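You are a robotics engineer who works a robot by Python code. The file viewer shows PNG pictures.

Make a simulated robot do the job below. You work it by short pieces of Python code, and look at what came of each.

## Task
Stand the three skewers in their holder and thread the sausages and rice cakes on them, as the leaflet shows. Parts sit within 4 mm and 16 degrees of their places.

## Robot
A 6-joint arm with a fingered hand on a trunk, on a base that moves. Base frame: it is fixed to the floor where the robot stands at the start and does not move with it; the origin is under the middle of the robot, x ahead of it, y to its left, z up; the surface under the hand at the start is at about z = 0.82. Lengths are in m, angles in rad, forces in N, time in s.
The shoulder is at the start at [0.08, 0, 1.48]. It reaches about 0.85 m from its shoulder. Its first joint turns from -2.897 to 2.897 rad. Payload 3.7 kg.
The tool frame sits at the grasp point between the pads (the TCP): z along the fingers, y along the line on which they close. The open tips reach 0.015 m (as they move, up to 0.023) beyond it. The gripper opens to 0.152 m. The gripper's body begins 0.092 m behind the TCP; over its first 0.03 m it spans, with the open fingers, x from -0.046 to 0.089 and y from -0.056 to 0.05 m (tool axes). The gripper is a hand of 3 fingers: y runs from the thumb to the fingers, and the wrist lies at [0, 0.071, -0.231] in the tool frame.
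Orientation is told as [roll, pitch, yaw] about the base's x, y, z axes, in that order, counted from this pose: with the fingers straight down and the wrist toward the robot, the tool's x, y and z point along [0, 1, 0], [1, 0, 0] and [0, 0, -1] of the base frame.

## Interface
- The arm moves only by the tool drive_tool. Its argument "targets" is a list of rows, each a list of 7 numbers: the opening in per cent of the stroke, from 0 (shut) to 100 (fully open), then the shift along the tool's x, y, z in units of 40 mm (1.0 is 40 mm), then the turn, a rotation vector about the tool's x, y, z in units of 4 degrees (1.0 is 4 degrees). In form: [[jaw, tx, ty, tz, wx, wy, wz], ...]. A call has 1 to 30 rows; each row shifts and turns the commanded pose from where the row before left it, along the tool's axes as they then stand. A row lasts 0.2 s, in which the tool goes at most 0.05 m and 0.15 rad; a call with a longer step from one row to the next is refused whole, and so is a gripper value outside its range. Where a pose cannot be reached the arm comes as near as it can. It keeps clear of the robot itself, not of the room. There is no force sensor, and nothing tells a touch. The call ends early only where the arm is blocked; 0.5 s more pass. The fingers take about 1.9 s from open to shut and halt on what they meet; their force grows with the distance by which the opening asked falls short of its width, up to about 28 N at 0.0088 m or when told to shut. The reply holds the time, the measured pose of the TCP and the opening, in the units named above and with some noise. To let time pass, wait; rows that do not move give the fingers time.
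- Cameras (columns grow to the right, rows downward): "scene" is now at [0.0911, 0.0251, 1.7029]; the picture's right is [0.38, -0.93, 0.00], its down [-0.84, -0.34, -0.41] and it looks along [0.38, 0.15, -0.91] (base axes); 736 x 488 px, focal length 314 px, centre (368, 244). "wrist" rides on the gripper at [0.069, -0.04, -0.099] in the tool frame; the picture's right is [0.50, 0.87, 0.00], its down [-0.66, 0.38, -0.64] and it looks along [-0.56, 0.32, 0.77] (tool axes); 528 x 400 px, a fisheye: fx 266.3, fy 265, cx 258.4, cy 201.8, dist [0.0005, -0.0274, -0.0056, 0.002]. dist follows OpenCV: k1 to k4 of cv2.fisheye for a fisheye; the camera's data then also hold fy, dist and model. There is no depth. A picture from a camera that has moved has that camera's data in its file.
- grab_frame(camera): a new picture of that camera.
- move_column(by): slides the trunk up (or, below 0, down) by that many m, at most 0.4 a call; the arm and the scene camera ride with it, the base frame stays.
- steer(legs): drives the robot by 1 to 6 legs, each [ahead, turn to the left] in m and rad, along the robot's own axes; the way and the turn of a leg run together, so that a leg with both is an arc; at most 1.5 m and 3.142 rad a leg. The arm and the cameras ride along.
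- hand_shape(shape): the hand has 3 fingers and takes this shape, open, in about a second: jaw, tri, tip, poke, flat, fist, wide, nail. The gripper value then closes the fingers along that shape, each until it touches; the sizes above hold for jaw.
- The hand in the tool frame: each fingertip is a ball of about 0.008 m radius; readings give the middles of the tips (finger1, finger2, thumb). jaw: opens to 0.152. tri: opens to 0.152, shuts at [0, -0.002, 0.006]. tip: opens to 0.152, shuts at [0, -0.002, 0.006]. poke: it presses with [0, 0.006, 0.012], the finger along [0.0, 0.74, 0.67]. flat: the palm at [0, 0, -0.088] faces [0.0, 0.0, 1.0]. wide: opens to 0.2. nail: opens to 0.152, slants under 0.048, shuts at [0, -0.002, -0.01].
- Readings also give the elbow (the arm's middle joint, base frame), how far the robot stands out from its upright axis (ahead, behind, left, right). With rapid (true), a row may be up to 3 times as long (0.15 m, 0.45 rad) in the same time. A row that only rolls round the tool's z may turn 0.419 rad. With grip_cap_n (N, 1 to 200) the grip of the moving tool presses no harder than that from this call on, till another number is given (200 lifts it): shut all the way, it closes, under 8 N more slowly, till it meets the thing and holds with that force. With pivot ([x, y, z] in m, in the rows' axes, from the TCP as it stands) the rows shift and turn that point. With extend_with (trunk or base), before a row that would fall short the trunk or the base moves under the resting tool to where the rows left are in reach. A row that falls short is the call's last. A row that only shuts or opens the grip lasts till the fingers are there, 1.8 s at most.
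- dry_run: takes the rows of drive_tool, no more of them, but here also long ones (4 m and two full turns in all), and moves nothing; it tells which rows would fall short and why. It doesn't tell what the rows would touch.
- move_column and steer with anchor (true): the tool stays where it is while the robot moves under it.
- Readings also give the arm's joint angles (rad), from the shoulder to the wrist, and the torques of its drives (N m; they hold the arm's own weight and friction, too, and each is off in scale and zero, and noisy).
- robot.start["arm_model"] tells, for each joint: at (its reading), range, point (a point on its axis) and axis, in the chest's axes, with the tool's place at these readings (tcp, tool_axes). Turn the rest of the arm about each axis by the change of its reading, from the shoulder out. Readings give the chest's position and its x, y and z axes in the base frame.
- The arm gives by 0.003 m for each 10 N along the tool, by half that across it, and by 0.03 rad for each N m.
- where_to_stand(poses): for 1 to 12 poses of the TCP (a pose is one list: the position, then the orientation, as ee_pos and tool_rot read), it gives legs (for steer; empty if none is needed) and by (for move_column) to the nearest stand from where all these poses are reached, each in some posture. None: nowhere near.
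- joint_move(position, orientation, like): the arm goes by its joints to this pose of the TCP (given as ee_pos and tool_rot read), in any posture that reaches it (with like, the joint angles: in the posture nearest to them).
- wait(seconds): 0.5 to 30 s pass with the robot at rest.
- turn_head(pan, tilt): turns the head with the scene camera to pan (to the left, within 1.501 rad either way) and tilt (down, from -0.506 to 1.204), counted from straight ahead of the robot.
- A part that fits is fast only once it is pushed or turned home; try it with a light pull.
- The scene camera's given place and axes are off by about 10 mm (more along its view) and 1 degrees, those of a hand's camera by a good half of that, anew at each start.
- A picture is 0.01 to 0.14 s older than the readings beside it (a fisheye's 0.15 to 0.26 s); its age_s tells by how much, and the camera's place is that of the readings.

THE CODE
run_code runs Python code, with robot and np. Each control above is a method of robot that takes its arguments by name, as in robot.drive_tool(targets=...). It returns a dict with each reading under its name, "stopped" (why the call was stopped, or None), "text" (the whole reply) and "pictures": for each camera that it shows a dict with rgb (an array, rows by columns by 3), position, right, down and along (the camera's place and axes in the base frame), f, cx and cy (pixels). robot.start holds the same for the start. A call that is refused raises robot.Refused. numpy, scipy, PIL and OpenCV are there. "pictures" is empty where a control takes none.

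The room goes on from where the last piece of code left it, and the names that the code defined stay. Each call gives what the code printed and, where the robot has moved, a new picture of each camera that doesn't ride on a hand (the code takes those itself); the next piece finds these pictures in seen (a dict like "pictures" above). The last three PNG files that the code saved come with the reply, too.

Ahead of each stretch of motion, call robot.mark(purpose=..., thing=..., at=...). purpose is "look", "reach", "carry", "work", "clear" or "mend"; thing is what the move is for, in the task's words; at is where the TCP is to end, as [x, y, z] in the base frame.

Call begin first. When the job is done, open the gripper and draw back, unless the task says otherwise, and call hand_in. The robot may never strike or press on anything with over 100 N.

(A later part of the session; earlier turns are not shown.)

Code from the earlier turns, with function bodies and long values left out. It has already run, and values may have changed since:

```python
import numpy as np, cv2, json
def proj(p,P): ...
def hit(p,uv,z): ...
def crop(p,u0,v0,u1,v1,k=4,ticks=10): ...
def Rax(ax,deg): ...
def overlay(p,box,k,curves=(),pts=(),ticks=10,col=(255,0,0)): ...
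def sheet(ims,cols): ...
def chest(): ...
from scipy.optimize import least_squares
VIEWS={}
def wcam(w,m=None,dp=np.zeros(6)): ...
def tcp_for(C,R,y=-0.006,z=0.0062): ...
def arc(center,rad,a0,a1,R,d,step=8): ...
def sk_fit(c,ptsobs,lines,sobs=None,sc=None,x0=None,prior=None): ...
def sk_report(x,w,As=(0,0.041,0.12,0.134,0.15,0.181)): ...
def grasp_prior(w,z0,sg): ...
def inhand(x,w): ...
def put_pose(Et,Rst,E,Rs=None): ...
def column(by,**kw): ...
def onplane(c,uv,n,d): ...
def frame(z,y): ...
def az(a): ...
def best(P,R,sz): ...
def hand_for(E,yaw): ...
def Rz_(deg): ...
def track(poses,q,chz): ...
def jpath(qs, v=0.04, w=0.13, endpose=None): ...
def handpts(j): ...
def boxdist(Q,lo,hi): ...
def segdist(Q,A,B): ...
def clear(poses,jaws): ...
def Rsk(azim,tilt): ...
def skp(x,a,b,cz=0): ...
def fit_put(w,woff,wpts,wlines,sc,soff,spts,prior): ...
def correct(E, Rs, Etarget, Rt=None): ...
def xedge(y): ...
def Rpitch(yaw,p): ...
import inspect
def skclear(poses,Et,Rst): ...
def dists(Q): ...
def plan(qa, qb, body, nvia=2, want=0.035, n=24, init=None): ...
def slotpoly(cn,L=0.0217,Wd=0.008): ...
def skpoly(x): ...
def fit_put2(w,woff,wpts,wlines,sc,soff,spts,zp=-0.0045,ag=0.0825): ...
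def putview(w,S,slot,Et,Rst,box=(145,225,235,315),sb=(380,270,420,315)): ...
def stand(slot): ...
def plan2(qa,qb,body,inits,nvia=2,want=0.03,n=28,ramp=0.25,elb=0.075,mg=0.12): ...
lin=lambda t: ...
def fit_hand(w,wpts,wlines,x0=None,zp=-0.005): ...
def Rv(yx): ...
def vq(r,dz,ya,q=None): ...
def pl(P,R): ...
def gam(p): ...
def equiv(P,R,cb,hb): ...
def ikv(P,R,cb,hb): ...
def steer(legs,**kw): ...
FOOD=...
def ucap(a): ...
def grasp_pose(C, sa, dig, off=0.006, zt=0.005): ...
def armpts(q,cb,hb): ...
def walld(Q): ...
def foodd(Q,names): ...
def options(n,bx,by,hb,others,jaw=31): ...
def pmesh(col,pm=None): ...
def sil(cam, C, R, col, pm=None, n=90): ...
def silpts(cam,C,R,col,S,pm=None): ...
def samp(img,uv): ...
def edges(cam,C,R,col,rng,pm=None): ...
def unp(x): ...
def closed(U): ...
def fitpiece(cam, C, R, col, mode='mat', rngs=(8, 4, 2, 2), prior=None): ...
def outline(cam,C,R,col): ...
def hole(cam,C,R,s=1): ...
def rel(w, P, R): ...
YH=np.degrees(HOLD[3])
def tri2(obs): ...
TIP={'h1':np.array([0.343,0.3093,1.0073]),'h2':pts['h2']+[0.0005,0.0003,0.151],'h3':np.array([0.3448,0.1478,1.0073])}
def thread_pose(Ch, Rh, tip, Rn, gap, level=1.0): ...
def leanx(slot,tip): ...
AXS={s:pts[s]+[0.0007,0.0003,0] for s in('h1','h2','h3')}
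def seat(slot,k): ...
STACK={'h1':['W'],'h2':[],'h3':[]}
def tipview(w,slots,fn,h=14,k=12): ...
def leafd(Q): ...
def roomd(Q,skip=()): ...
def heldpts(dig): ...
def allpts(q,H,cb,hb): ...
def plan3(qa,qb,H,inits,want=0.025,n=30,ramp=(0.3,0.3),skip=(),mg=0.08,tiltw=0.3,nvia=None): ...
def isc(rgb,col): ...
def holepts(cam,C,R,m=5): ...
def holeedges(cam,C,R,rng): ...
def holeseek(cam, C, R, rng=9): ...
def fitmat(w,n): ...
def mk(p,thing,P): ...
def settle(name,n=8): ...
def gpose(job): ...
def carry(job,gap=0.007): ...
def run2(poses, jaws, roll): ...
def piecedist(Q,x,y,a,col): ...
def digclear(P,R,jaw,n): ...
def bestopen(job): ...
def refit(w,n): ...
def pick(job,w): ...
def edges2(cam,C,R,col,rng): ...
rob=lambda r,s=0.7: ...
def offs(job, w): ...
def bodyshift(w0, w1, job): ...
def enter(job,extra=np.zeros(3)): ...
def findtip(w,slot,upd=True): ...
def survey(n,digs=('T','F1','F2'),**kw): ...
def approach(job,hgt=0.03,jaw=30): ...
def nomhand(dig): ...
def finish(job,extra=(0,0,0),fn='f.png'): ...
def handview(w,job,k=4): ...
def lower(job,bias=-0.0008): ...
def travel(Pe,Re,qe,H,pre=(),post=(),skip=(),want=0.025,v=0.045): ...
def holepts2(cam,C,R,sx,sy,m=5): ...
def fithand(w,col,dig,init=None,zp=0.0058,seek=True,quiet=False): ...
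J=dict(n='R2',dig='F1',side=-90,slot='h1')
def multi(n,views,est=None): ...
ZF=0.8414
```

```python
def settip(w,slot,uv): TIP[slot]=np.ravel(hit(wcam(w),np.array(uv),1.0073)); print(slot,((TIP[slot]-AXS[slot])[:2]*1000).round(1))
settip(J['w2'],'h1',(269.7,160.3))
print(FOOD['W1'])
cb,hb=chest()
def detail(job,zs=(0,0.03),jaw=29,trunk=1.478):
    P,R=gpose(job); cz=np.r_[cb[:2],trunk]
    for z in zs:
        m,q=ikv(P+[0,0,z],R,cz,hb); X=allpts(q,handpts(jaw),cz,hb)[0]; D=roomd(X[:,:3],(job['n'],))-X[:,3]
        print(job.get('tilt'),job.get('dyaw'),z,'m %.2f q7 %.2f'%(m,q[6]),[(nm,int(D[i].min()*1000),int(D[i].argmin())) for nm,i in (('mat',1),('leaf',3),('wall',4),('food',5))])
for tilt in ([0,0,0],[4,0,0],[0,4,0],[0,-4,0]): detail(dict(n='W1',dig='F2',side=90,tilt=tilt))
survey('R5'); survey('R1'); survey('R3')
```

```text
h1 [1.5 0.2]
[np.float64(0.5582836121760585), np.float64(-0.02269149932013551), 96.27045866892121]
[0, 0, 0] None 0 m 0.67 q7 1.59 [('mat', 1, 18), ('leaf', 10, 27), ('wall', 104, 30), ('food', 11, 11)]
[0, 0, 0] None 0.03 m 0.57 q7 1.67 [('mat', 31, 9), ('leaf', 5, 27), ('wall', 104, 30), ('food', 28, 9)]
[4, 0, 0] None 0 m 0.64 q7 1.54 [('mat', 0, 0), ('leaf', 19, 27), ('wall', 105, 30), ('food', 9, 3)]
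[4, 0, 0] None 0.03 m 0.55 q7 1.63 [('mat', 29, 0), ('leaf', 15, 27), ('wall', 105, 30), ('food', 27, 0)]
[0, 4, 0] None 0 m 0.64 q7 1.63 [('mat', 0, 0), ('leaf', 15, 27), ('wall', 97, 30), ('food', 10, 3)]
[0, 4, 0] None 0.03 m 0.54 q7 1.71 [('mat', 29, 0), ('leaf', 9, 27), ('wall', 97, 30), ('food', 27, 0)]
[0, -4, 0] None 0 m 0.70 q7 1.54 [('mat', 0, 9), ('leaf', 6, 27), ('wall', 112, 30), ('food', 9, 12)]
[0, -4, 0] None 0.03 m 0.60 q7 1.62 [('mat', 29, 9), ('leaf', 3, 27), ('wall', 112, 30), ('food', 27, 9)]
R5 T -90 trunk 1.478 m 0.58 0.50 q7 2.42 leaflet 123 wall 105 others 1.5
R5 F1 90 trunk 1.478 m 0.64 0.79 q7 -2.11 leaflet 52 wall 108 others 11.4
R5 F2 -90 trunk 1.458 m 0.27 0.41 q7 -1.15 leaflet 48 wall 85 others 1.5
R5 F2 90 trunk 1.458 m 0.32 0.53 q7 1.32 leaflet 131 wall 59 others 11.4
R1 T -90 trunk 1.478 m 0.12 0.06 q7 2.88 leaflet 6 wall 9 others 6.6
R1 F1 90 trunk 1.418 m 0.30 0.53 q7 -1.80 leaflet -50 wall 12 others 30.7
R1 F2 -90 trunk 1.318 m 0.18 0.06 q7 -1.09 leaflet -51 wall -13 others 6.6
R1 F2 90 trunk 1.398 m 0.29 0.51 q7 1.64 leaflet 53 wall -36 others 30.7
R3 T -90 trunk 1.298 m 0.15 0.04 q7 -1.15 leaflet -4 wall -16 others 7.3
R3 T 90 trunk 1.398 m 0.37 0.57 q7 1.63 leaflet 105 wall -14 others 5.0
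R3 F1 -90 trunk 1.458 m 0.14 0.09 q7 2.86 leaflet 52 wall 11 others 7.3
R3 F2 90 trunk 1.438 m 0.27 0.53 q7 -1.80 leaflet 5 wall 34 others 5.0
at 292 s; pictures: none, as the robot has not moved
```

```python
src=inspect.getsource(fithand).replace("C0,R0_=nomhand(dig); img","C0,R0_=nomhand(dig) if init is None else init; img"); 
import linecache
def defsrc(src,name):
    fn='<%s%d>'%(name,len(linecache.cache)); linecache.cache[fn]=(len(src),None,src.splitlines(True),fn); exec(compile(src,fn,'exec'),globals())
defsrc(src,'fithand')
def setnom(job):
    C0,R0_=nomhand(job['dig'])
    if 'tilt' in job:
        Rv_=gpose({k:v for k,v in job.items() if k!='tilt'})[1]; R0_=gpose(job)[1].T@Rv_@R0_
    job['Ch'],job['Rh']=C0,R0_
J=dict(n='W1',dig='F2',side=90,slot='h3',tilt=[3,0,0],preoff=np.array([0,-0.005,0]),dz=0.0005); setnom(J)
Rn=grasp_pose(np.zeros(3),180+YH,'F2')[1]; Pt,Rt=thread_pose(J['Ch'],J['Rh'],TIP['h3'],Rn,0.013); print(ikv(Pt,Rt,cb,hb))
approach(J).save('p.png')
```

```text
(np.float64(0.07461501636714196), array([-0.795, -0.313,  0.   ,  2.491,  0.454, -1.565,  2.613]))
cost [0.104, 0.108, 0.111] len 0.54/0.43 tilt 13 clear [12, 22, 22, 28, 34, 37, 42, 49, 57, 59, 55, 53, 48, 43, 38, 31, 22, 22, 35, 31, 27, 27, 26, 22, 22, 24, 29, 31, 23, 17]
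t 295.5 cmd [0.5645, -0.0273, 0.8784] err mm [0.3 0.2 0.7] rot [0.001 0.004 0.002] gap 0.045
W1 at [0.5609, -0.0221] 95.4 moved mm [2.6 0.6] -0.8 n 51 20 res 0.28
   G1 [3.  1.7] -0.7
at 296 s; pictures: scene, p.png
```

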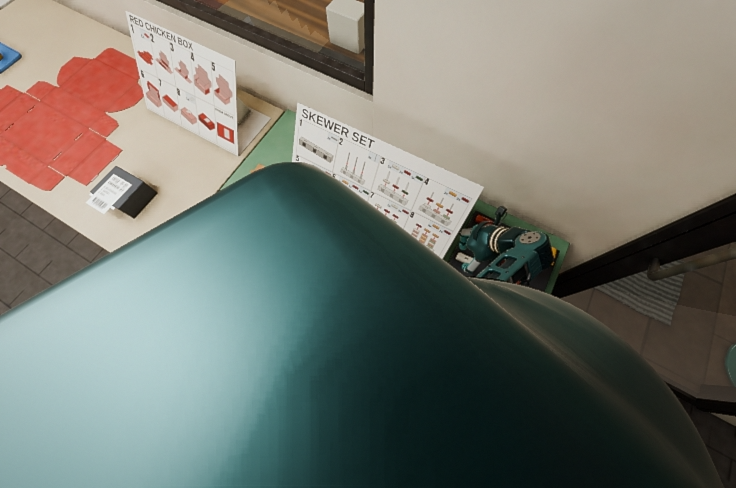

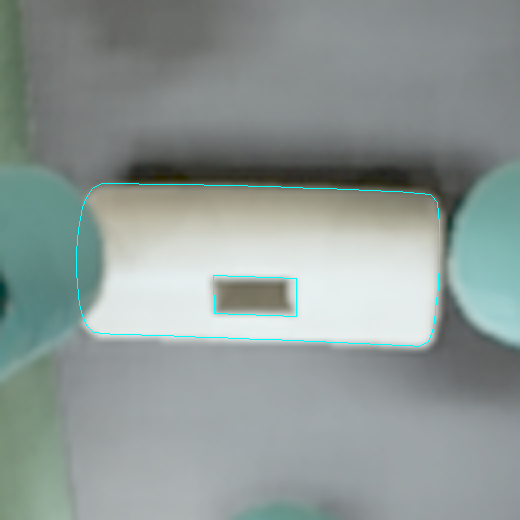

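```python
pick(J,J['wp']); carry(J).save('c.png'); print(offs(J,J['w'])*1000)
```

```text
open 30 shift [-0.  0.  0.] own [3.  5.3 3.1] others [ 8.7 11.1 67.3]
clear mm mat,leaflet,wall [  0.4  18.  102.6]
t 297.6 cmd [0.5681, -0.0222, 0.8481] err mm [ 0.4 -0.2  1.2] rot [0.001 0.    0.004] gap 0.045
grip t 299.1 gap 0.0298 tips [[0.0161, 0.0081, 0.005], [-0.0211, 0.0122, 0.0056], [0.0004, -0.0228, 0.0053]] None
cost [0.083, 0.074, 0.139] len 0.40/0.32 tilt 15 clear [14, 22, 29, 35, 31, 27, 27, 31, 34, 39, 46, 55, 53, 54, 55, 57, 58, 57, 57, 58, 61, 65, 68, 68, 57, 46, 35, 25, 18, 9]
t 302.4 cmd [0.3563, 0.1494, 1.0292] err mm [-0.7 -1.1  0.4] rot [-0.002 -0.009  0.002] gap 0.0299
[[0.0161, 0.0081, 0.005], [-0.0211, 0.0122, 0.0056], [0.0004, -0.0228, 0.0053]]
in hand mm [-6.5  2.5  5.9] roll,pitch,yaw [-0.5  0.6 -1.4] hole [10.5  5.3] n 44 20 res 0.23 bottom [-6.1  3.  15. ]
[-1.975  0.043  7.243]
at 303 s; pictures: scene, c.png
```

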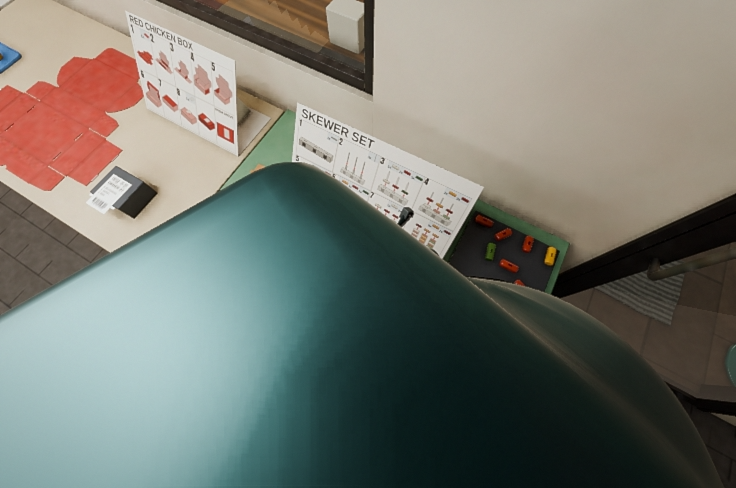

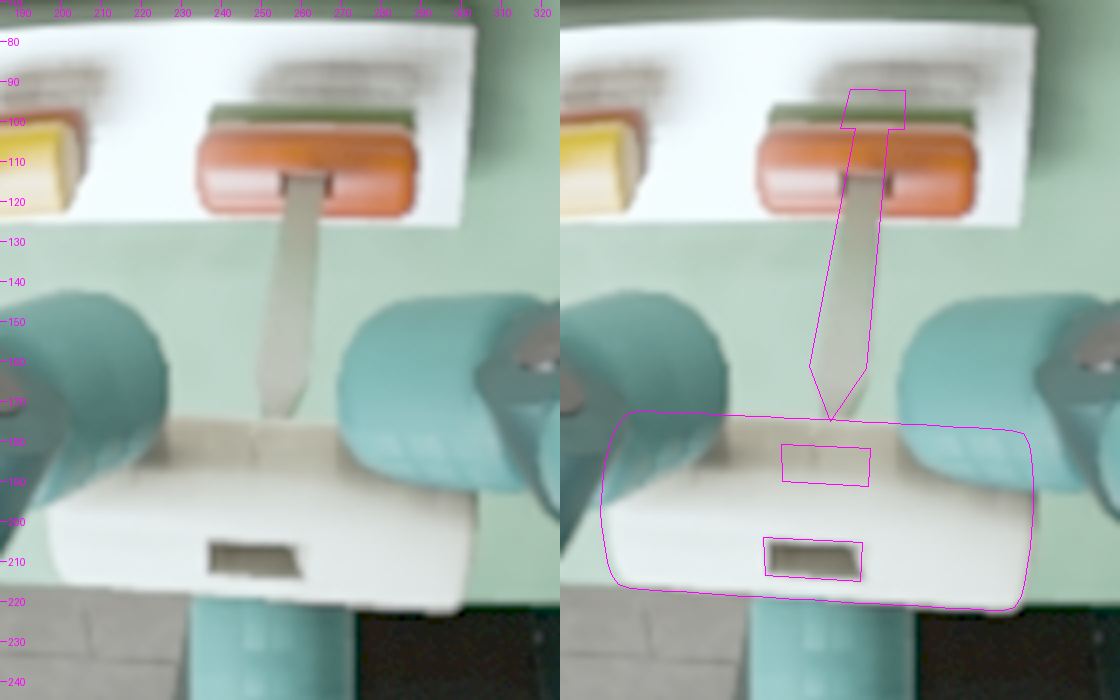

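```python
finish(J,(-0.0012,-0.0005,0))
```

```text
sideways mm [ 1.  -0.5 -7.3]
t 305.1 cmd [0.3566, 0.1488, 0.9979] err mm [-0.8 -1.4  0.6] rot [-0.003 -0.001  0.001] gap 0.0299
piece shift px (np.float64(0.0), np.float64(0.0)) 0.97 tips [[0.0161, 0.0081, 0.005], [-0.0211, 0.0122, 0.0056], [0.0004, -0.0228, 0.0053]]
t 307.3 cmd [0.3549, 0.1486, 0.9277] err mm [ 0.4 -1.6 -0.4] rot [-0.003 -0.001  0.001] gap 0.0299
piece z at release 0.9222 seat 0.9133 [[0.0161, 0.0081, 0.005], [-0.0211, 0.0122, 0.0056], [0.0004, -0.0228, 0.0053]]
grip t 308.2 gap 0.0455 tips [[0.0266, 0.0153, 0.0058], [-0.027, 0.0153, 0.0061], [0.0005, -0.0308, 0.006]] None
t 309.8 cmd [0.3549, 0.1486, 1.029] err mm [-0.7 -0.9  0.7] rot [-0.    -0.003  0.   ] gap 0.0455
h3 tip lean mm [3.2 1. ] was [4.4 1. ] score 36.4 [248.8 173.9]
{'h1': ['W', 'R'], 'h2': ['R', 'Y'], 'h3': ['G', 'R', 'W']}
at 310 s; pictures: scene, f.png
```

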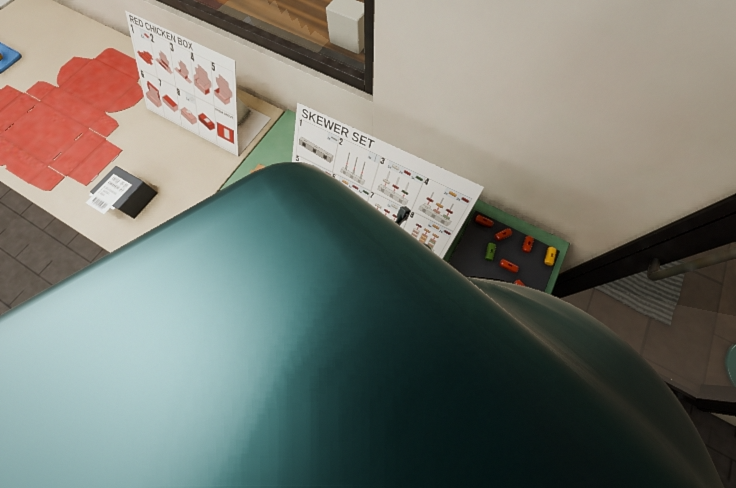

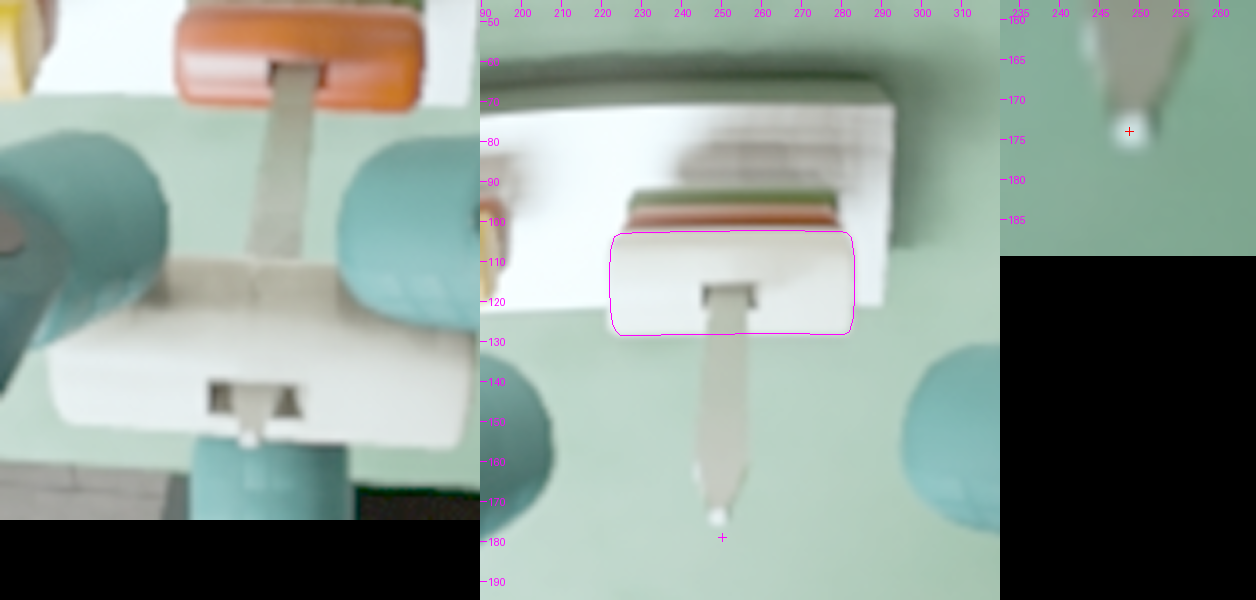

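```python
Jprev=J
def stackfit(job):
    slot=job['slot']; k=len(STACK[slot])-1; C,R=seat(slot,k); cams=[wcam(job['w2'])]; ln=(TIP[slot]-AXS[slot])*[1,1,0]
    Cz=lambda z:np.r_[AXS[slot][:2],z]+ln*(z-0.841)/0.166
    x=np.array([C[2],0.])
    for rng in (3,2,2):
        Uh,Nh,ok=holeedges(cams[0],Cz(x[0]),R,rng); S,U,N,ok2=edges2(cams[0],Cz(x[0]),R,job['n'][0],rng)
        f=lambda x:np.r_[np.sum((holepts(cams[0],Cz(x[0]),Rax('z',np.degrees(x[1]/0.02))@R)-Uh)*Nh,1)[ok],0.5*np.sum((silpts(cams[0],Cz(x[0]),Rax('z',np.degrees(x[1]/0.02))@R,job['n'][0],S)-U)*N,1)[ok2]]
        x=least_squares(f,x,loss='soft_l1',x_scale=0.001).x
    print('top piece z %.4f (model %.4f) twist %.1f'%(x[0],C[2],np.degrees(x[1]/0.02)))
stackfit(J)
J=dict(n='W3',dig='F1',side=-90,slot='h1')
approach(J).save('p.png')
```

```text
top piece z 0.9155 (model 0.9133) twist -0.1
cost [0.07, 0.073, 0.081] len 0.40/0.39 tilt 13 clear [19, 20, 24, 33, 45, 56, 59, 52, 45, 39, 34, 33, 30, 23, 22, 26, 33, 38, 42, 48, 54, 60, 67, 63, 55, 47, 41, 36, 32, 29]
t 313.2 cmd [0.5116, -0.1777, 0.8779] err mm [ 1.8 -1.6  0. ] rot [ 0.004 -0.003  0.   ] gap 0.0455
W3 at [0.5176, -0.1807] 54.8 moved mm [0.9 0.6] 0.1 n 41 19 res 0.15
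   R7 [ 2.4 -0.6] 0.2
   Y4 [-2.1 -0.6] 0.2
at 314 s; pictures: scene, p.png
```

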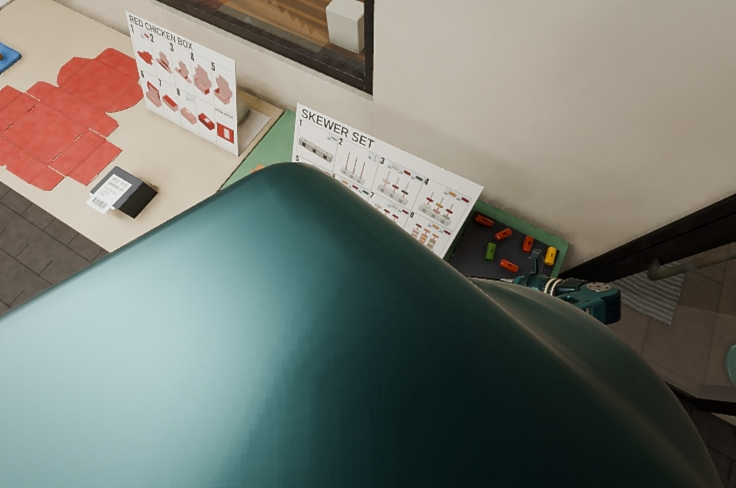

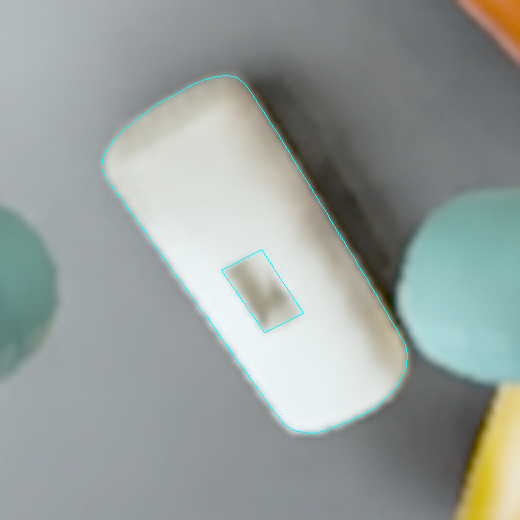

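```python
PITCH=0.0192
def seat(slot,k): return np.r_[AXS[slot][:2],0.877+PITCH*k],Rax('z',YH+90)
defsrc(inspect.getsource(lower).replace("zc=0.8563+0.0115+0.0091+0.0182*k","zc=seat(slot,k)[0][2]"),'lower')
pick(J,J['wp']); carry(J).save('c.png'); print(offs(J,J['w'])*1000)
```

```text
open 30 shift [ 0. -0.  0.] own [5.3 3.  3. ] others [ 7.8 31.3 12.6]
clear mm mat,leaflet,wall [  1.2 143.3 172. ]
t 315.3 cmd [0.5116, -0.176, 0.8477] err mm [ 0.9 -0.8  0.3] rot [ 0.002 -0.002 -0.   ] gap 0.0458
grip t 316.4 gap 0.0259 tips [[0.022, 0.0137, 0.007], [-0.0182, 0.0097, 0.0075], [-0.0004, -0.0214, 0.0056]] None
cost [0.116, 0.135, 0.198] len 0.57/0.54 tilt 6 clear [28, 25, 24, 28, 33, 40, 46, 53, 43, 39, 37, 28, 22, 22, 22, 22, 27, 23, 29, 39, 36, 38, 46, 48, 40, 34, 31, 26, 19, 9]
t 320.2 cmd [0.3323, 0.3079, 1.0292] err mm [ 2.1 -0.4  0.4] rot [ 0.001 -0.003  0.003] gap 0.0246
[[0.0222, 0.0109, 0.006], [-0.0131, 0.0075, 0.0049], [0.0001, -0.0179, 0.0052]]
in hand mm [7.2 4.3 5.9] roll,pitch,yaw [0.6 0.3 1.6] hole [11.1  5.5] n 38 20 res 0.20 bottom [ 7.3  4.3 15. ]
[ 4.052 -0.494  7.182]
at 321 s; pictures: scene, c.png
```

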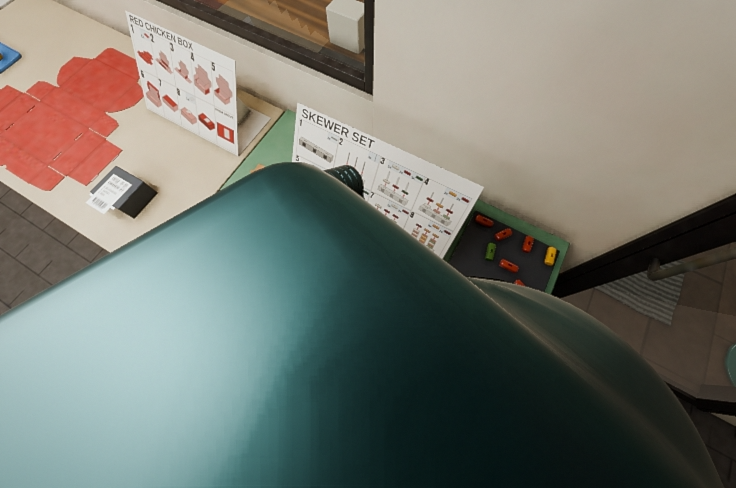

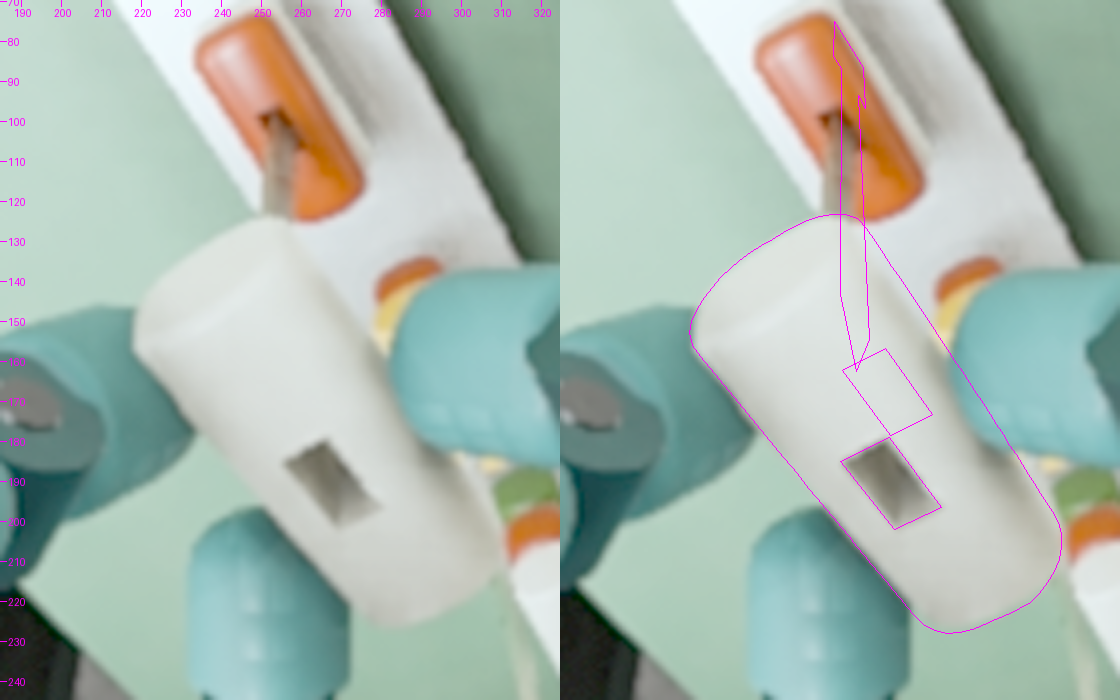

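```python
def bladebox(slot,tip,a0=0.06):
    x=leanx(slot,tip); return [skp(x,[a0,0.166],[b,b],cz) for b in(-0.0041,0.0041) for cz in(-0.001,0.001)]
def leanview(w,slot,leans,box=(240,90,275,135),k=10):
    wc=wcam(w); ims=[crop(gam(w),*box,k,5)]
    for l in leans:
        tip=np.r_[AXS[slot][:2],1.0073]+az(YH)*l*1e-3+az(YH+90)*0.0003; ims.append(overlay(gam(w),box,k,[proj(wc,b) for b in bladebox(slot,tip,0.08)],ticks=5,col=(255,0,255)))
    return sheet(ims,len(ims))
leanview(J['w'],'h1',(-2.5,-3.5,-4.5)).save('c.png')
```

```text
at 321 s; pictures: c.png
```

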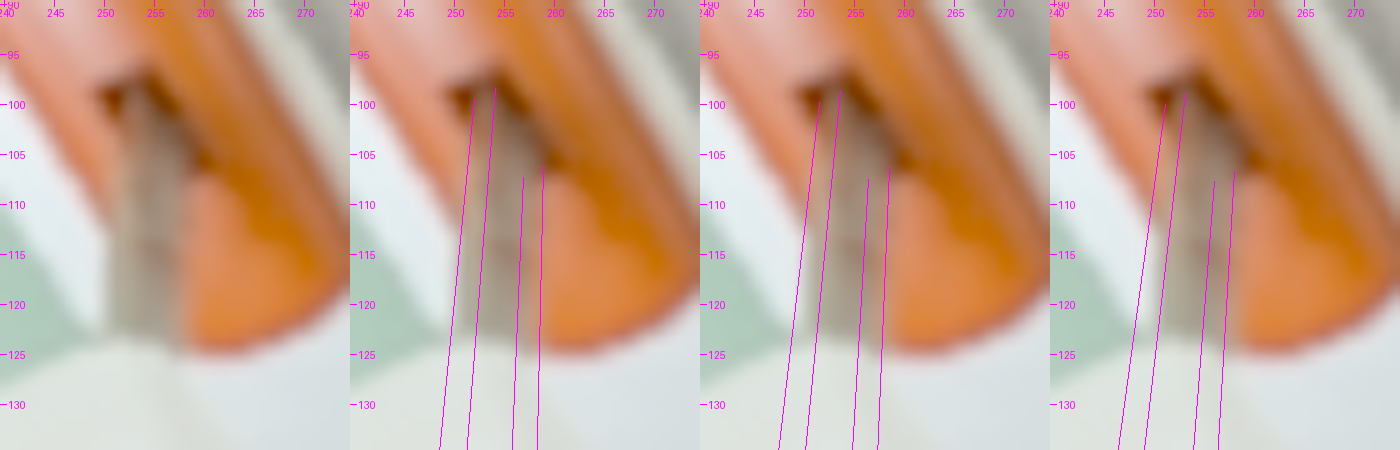

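```python
def setlean(slot,l,m=0.3): TIP[slot]=np.r_[AXS[slot][:2],1.0073]+az(YH)*l*1e-3+az(YH+90)*m*1e-3
setlean('h1',-2.5)
if finish(J): stackfit(J)
```

```text
sideways mm [-8.   0.7 -7.1]
t 323.2 cmd [0.3247, 0.3087, 0.9981] err mm [-1.2 -0.8 -1.8] rot [-0.     0.001  0.004] gap 0.0246
piece shift px (np.float64(0.0), np.float64(0.0)) 0.95 tips [[0.0222, 0.0109, 0.006], [-0.0131, 0.0075, 0.0049], [0.0001, -0.0179, 0.0052]]
t 325.3 cmd [0.3282, 0.3083, 0.9282] err mm [ 0.5 -2.4  0.3] rot [-0.     0.001  0.004] gap 0.0248
piece z at release 0.9221 seat 0.9154 [[0.0222, 0.0109, 0.006], [-0.0131, 0.0075, 0.0049], [0.0001, -0.0179, 0.0052]]
grip t 326.3 gap 0.0457 tips [[0.0275, 0.0156, 0.0062], [-0.0268, 0.0157, 0.0058], [0.0002, -0.0312, 0.0054]] None
t 327.8 cmd [0.3282, 0.3083, 1.029] err mm [-0.6 -1.7 -0.7] rot [ 0.003  0.002 -0.003] gap 0.0457
h1 tip lean mm [-3.3  0. ] was [-2.5  0.1] score 17.1 [260.3 162.5]
{'h1': ['W', 'R', 'W'], 'h2': ['R', 'Y'], 'h3': ['G', 'R', 'W']}
top piece z 0.9186 (model 0.9154) twist 1.8
at 328 s; pictures: scene, f.png
```

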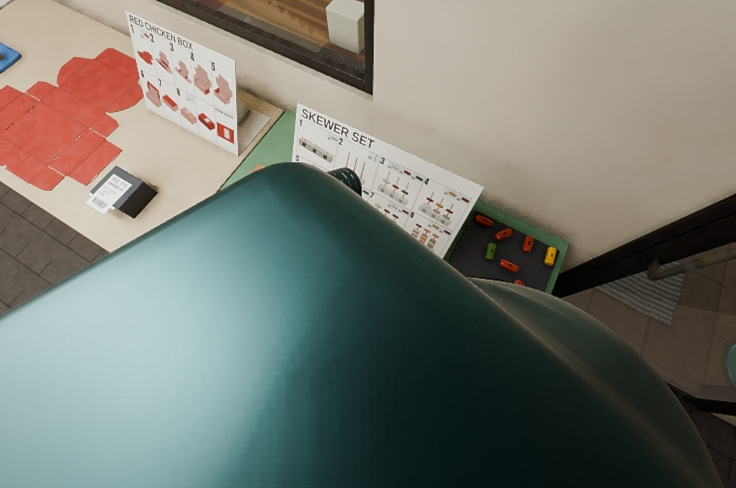

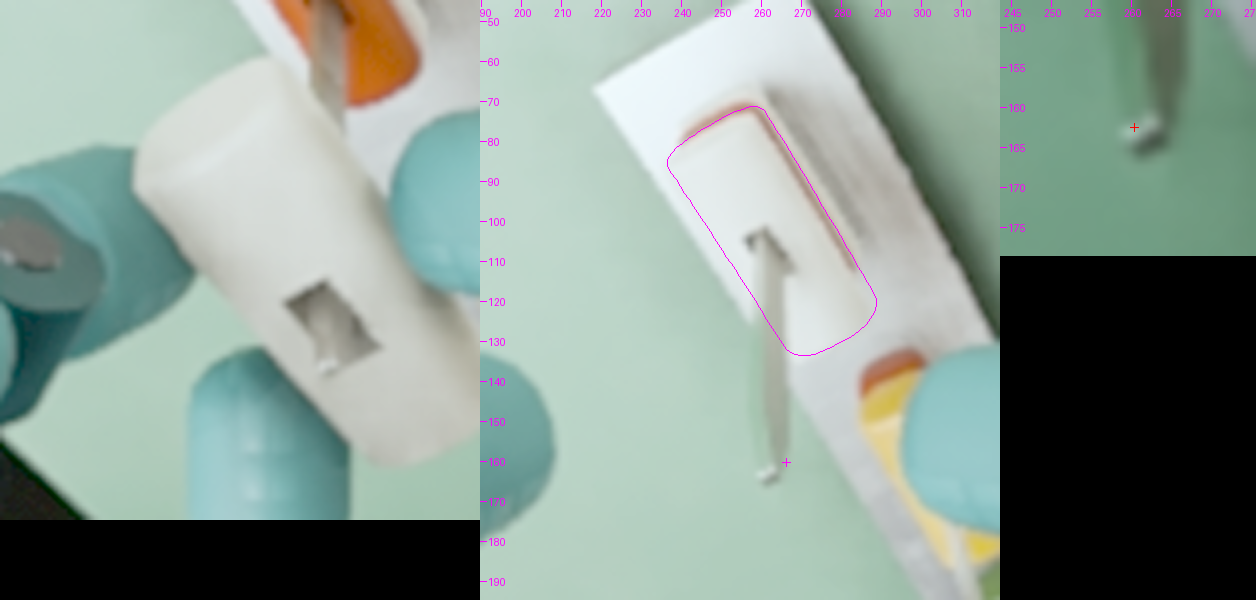

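```python
settip(J['w2'],'h1',(261.5,163.5)); PITCH=0.0197
J=dict(n='R5',dig='T',side=-90,slot='h2')
approach(J).save('p.png')
```

```text
h1 [-3.  -0.7]
cost [0.252, 0.118, 0.13] len 0.57/0.54 tilt 11 clear [16, 22, 22, 26, 30, 31, 35, 39, 36, 25, 22, 30, 33, 36, 23, 22, 33, 37, 25, 22, 26, 39, 57, 63, 67, 56, 47, 38, 31, 28]
t 332.3 cmd [0.6042, -0.1349, 0.8779] err mm [ 1.1 -2.4 -0.2] rot [ 0.005  0.002 -0.   ] gap 0.0457
R5 at [0.6109, -0.1339] 93.6 moved mm [0.4 0.4] -2.3 n 79 20 res 0.59
   R7 [-0.5  2. ] 0.1
at 333 s; pictures: scene, p.png
```

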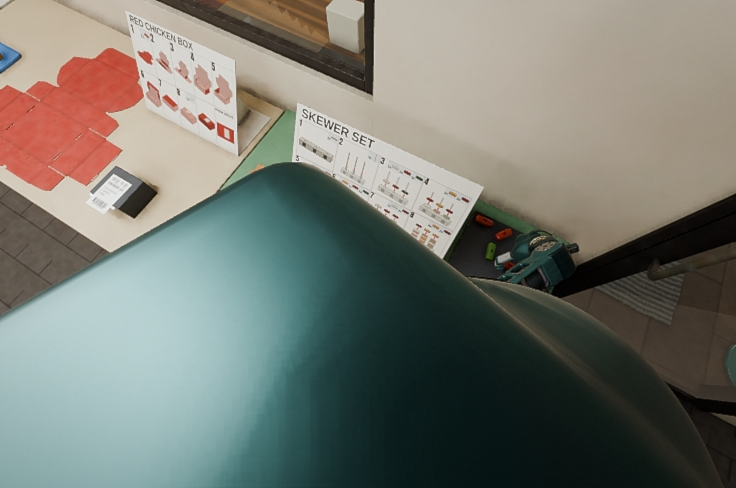

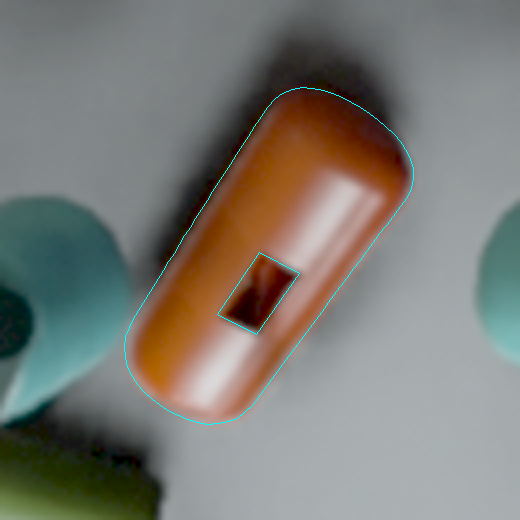

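```python
pick(J,J['wp']); carry(J).save('c.png'); print(offs(J,J['w'])*1000)
```

```text
open 26 shift [-0.6  2.  -0. ] own [1.6 2.7 1.8] others [ 1.3 14.8 34.7]
clear mm mat,leaflet,wall [  1.2 122.3 106.8]
t 334.3 cmd [0.6041, -0.1318, 0.8476] err mm [ 1.4 -0.9  0.8] rot [-0.004 -0.001  0.003] gap 0.0388
grip t 335.5 gap 0.0268 tips [[0.017, 0.0094, 0.0052], [-0.0188, 0.0111, 0.0053], [-0.0002, -0.0223, 0.0072]] None
cost [0.279, 0.166, 0.182] len 0.55/0.48 tilt 51 clear [21, 28, 40, 53, 63, 60, 57, 58, 45, 32, 32, 41, 55, 60, 61, 52, 45, 40, 35, 32, 34, 39, 41, 42, 46, 44, 44, 44, 46, 50, 54, 55, 56, 52, 45, 41, 39, 24, 18, 9]
t 341.6 cmd [0.3393, 0.2291, 1.0292] err mm [ 0.5 -1.2 -0.7] rot [ 0.    -0.004  0.003] gap 0.0264
[[0.0186, 0.0102, 0.0062], [-0.0188, 0.0111, 0.0053], [0.0002, -0.0215, 0.0056]]
in hand mm [ 5.7 -4.6  5.9] roll,pitch,yaw [-0.   0.4  1.7] hole [11.2  5.2] n 23 20 res 0.29 bottom [ 5.6 -4.6 15. ]
[-0.245 -6.374  6.603]
at 342 s; pictures: scene, c.png
```

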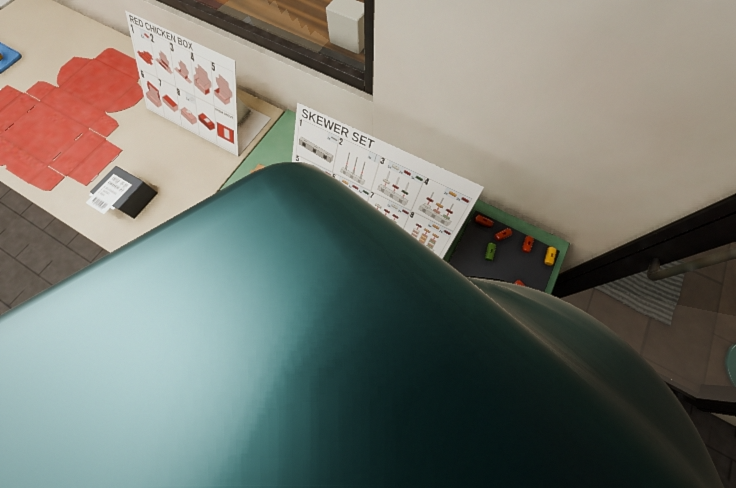

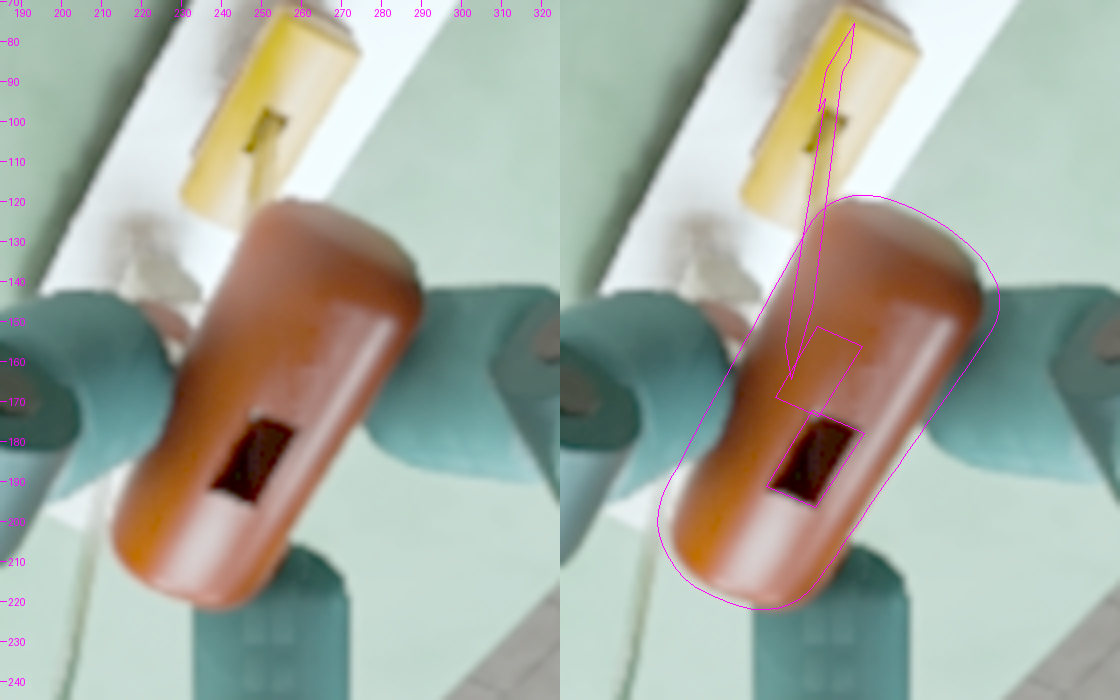

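```python
J['Rh']=J['Rh']@Rax('z',3.3); J['Ch']=J['Ch']+[-0.0001,-0.0003,0]
handview(J['w'],J).crop((560,100,1120,700)).save('c.png')
if finish(J): stackfit(J)
```

```text
sideways mm [ 0.5  6.8 -6.6]
t 344.6 cmd [0.3392, 0.2357, 0.9986] err mm [ 0.7 -2.1 -0.3] rot [ 0.001 -0.002  0.003] gap 0.0263
piece shift px (np.float64(0.0), np.float64(1.0)) 0.7 tips [[0.0186, 0.0102, 0.0062], [-0.0189, 0.0108, 0.0043], [0.0002, -0.0215, 0.0056]]
t 346.8 cmd [0.3358, 0.2344, 0.9282] err mm [ 0.6 -0.5  0.3] rot [-0.001 -0.002  0.003] gap 0.0269
piece z at release 0.9221 seat 0.9164 [[0.0186, 0.0102, 0.0062], [-0.0185, 0.0113, 0.0064], [0.0002, -0.0215, 0.0056]]
grip t 348.0 gap 0.0461 tips [[0.0254, 0.0148, 0.0057], [-0.026, 0.0151, 0.0065], [-0.0008, -0.0309, 0.0066]] None
t 349.4 cmd [0.3358, 0.2344, 1.029] err mm [-0.6 -0.3 -1.1] rot [ 0.003 -0.003 -0.002] gap 0.0463
h2 tip lean mm [6.1 2.6] was [3.4 1.2] score 37.1 [235.  152.2]
{'h1': ['W', 'R', 'W'], 'h2': ['R', 'Y', 'R'], 'h3': ['G', 'R', 'W']}
top piece z 0.9185 (model 0.9164) twist -0.7
at 350 s; pictures: scene, c.png, f.png
```

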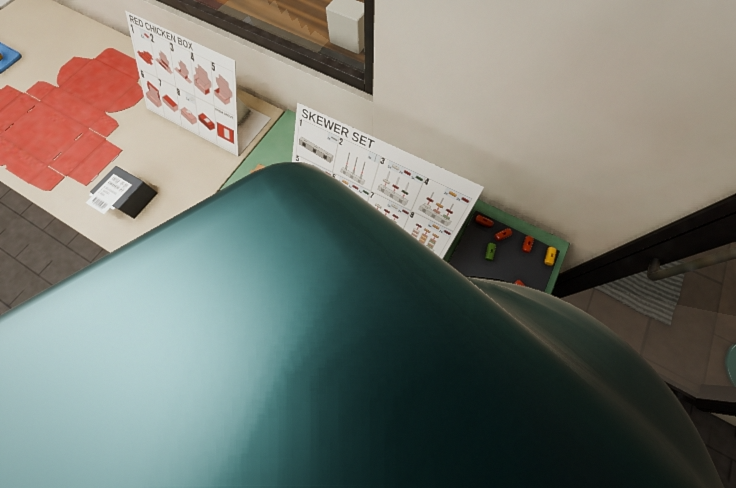

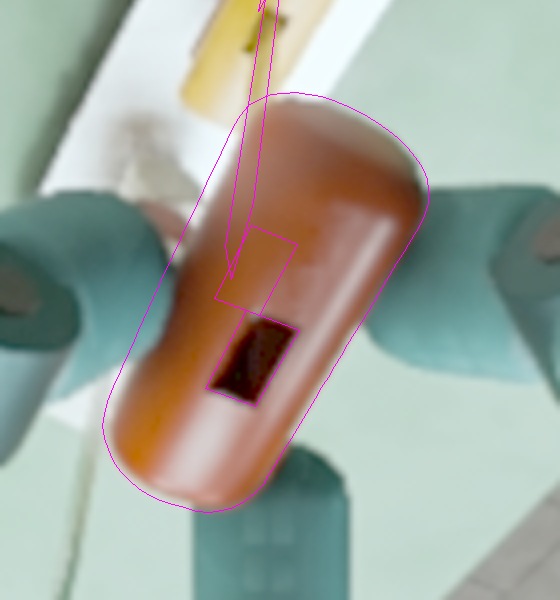

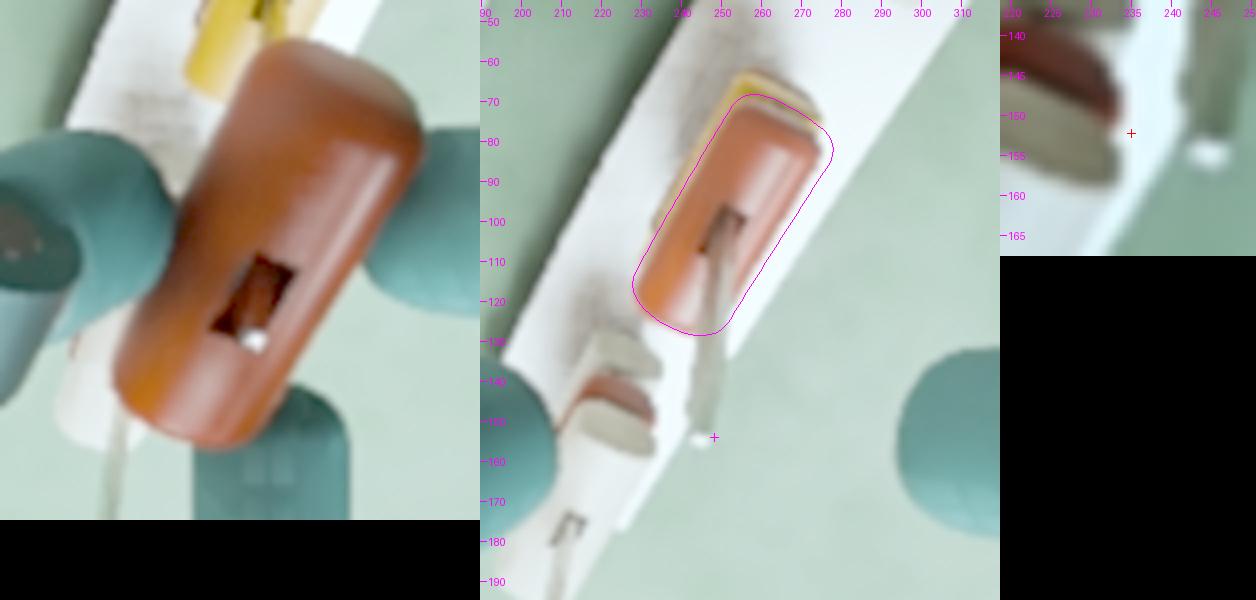

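```python
settip(J['w2'],'h2',(244.7,154.8))
for dy in (-4,-7,-10): detail(dict(n='G1',dig='F2',side=90,dyaw=dy))
J=dict(n='Y4',dig='T',side=-90,slot='h2')
approach(J).save('p.png')
```

```text
h2 [1.3 1.3]
None -4 0 m 0.14 q7 -2.86 [('mat', 1, 0), ('leaf', 30, 36), ('wall', 88, 24), ('food', 9, 19)]
None -4 0.03 m 0.11 q7 -2.89 [('mat', 31, 0), ('leaf', 35, 36), ('wall', 88, 24), ('food', 23, 18)]
None -7 0 m 0.23 q7 -2.77 [('mat', 1, 0), ('leaf', 26, 36), ('wall', 90, 24), ('food', 11, 19)]
None -7 0.03 m 0.19 q7 -2.81 [('mat', 31, 0), ('leaf', 32, 36), ('wall', 90, 24), ('food', 24, 18)]
None -10 0 m 0.32 q7 -2.68 [('mat', 1, 0), ('leaf', 23, 36), ('wall', 91, 24), ('food', 12, 19)]
None -10 0.03 m 0.27 q7 -2.73 [('mat', 31, 0), ('leaf', 28, 36), ('wall', 91, 24), ('food', 25, 18)]
cost [0.099, 0.098, 0.098] len 0.53/0.51 tilt 7 clear [18, 24, 22, 22, 25, 28, 24, 22, 24, 31, 35, 34, 42, 41, 33, 30, 35, 49, 47, 45, 51, 64, 66, 59, 53, 51, 48, 36, 29, 29]
t 353.3 cmd [0.5047, -0.2308, 0.8779] err mm [ 1.7 -1.4  0. ] rot [ 0.005  0.    -0.001] gap 0.0463
Y4 at [0.507, -0.236] 16.2 moved mm [0.6 0.9] 0.4 n 90 20 res 0.21
   R7 [ 2.2 -0.7] -1.6
at 354 s; pictures: scene, p.png
```

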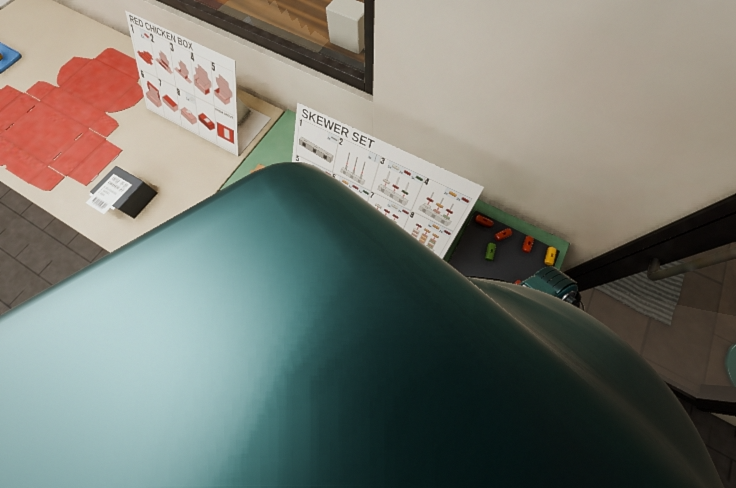

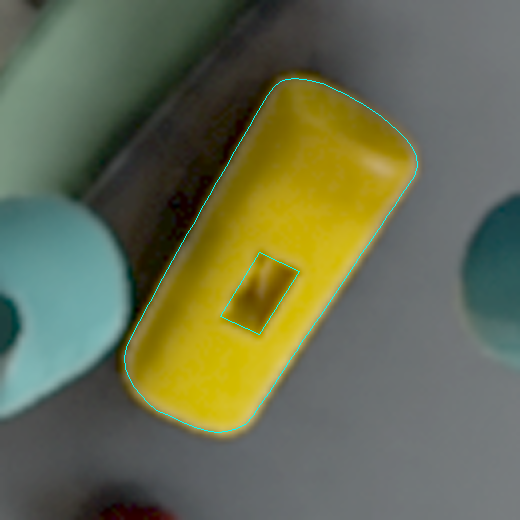

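```python
pick(J,J['wp']); carry(J,gap=0.008).save('c.png'); print(offs(J,J['w'])*1000)
leanview(J['w'],'h2',(-3,1.3,4),box=(232,95,262,135)).save('l.png')
```

```text
open 30 shift [ 0. -0.  0.] own [3.1 3.1 5.3] others [73.  18.2 55.3]
clear mm mat,leaflet,wall [  1.2 158.  225.6]
t 355.3 cmd [0.5047, -0.2295, 0.8476] err mm [ 0.8 -1.9 -0.6] rot [ 0.004 -0.002  0.001] gap 0.0465
grip t 356.8 gap 0.0282 tips [[0.0158, 0.009, 0.0052], [-0.0156, 0.0092, 0.0064], [-0.0002, -0.0238, 0.0062]] None
cost [0.099, 0.098, 0.116] len 0.54/0.51 tilt 7 clear [28, 35, 43, 50, 46, 46, 52, 59, 66, 60, 49, 45, 48, 49, 38, 34, 35, 37, 36, 44, 51, 55, 48, 42, 38, 35, 35, 26, 20, 10]
t 360.5 cmd [0.3371, 0.2292, 1.0302] err mm [ 0.4 -1.2 -1.3] rot [-0.004 -0.001  0.001] gap 0.027
[[0.0158, 0.009, 0.0052], [-0.0182, 0.0106, 0.006], [-0.0002, -0.0238, 0.0062]]
in hand mm [ 0.  -7.8  5.9] roll,pitch,yaw [ 0.4 -0.2  0.5] hole [11.   5.3] n 36 20 res 0.15 bottom [ 0.1 -7.8 15. ]
[ 2.007 -1.134  6.95 ]
at 361 s; pictures: scene, c.png, l.png
```

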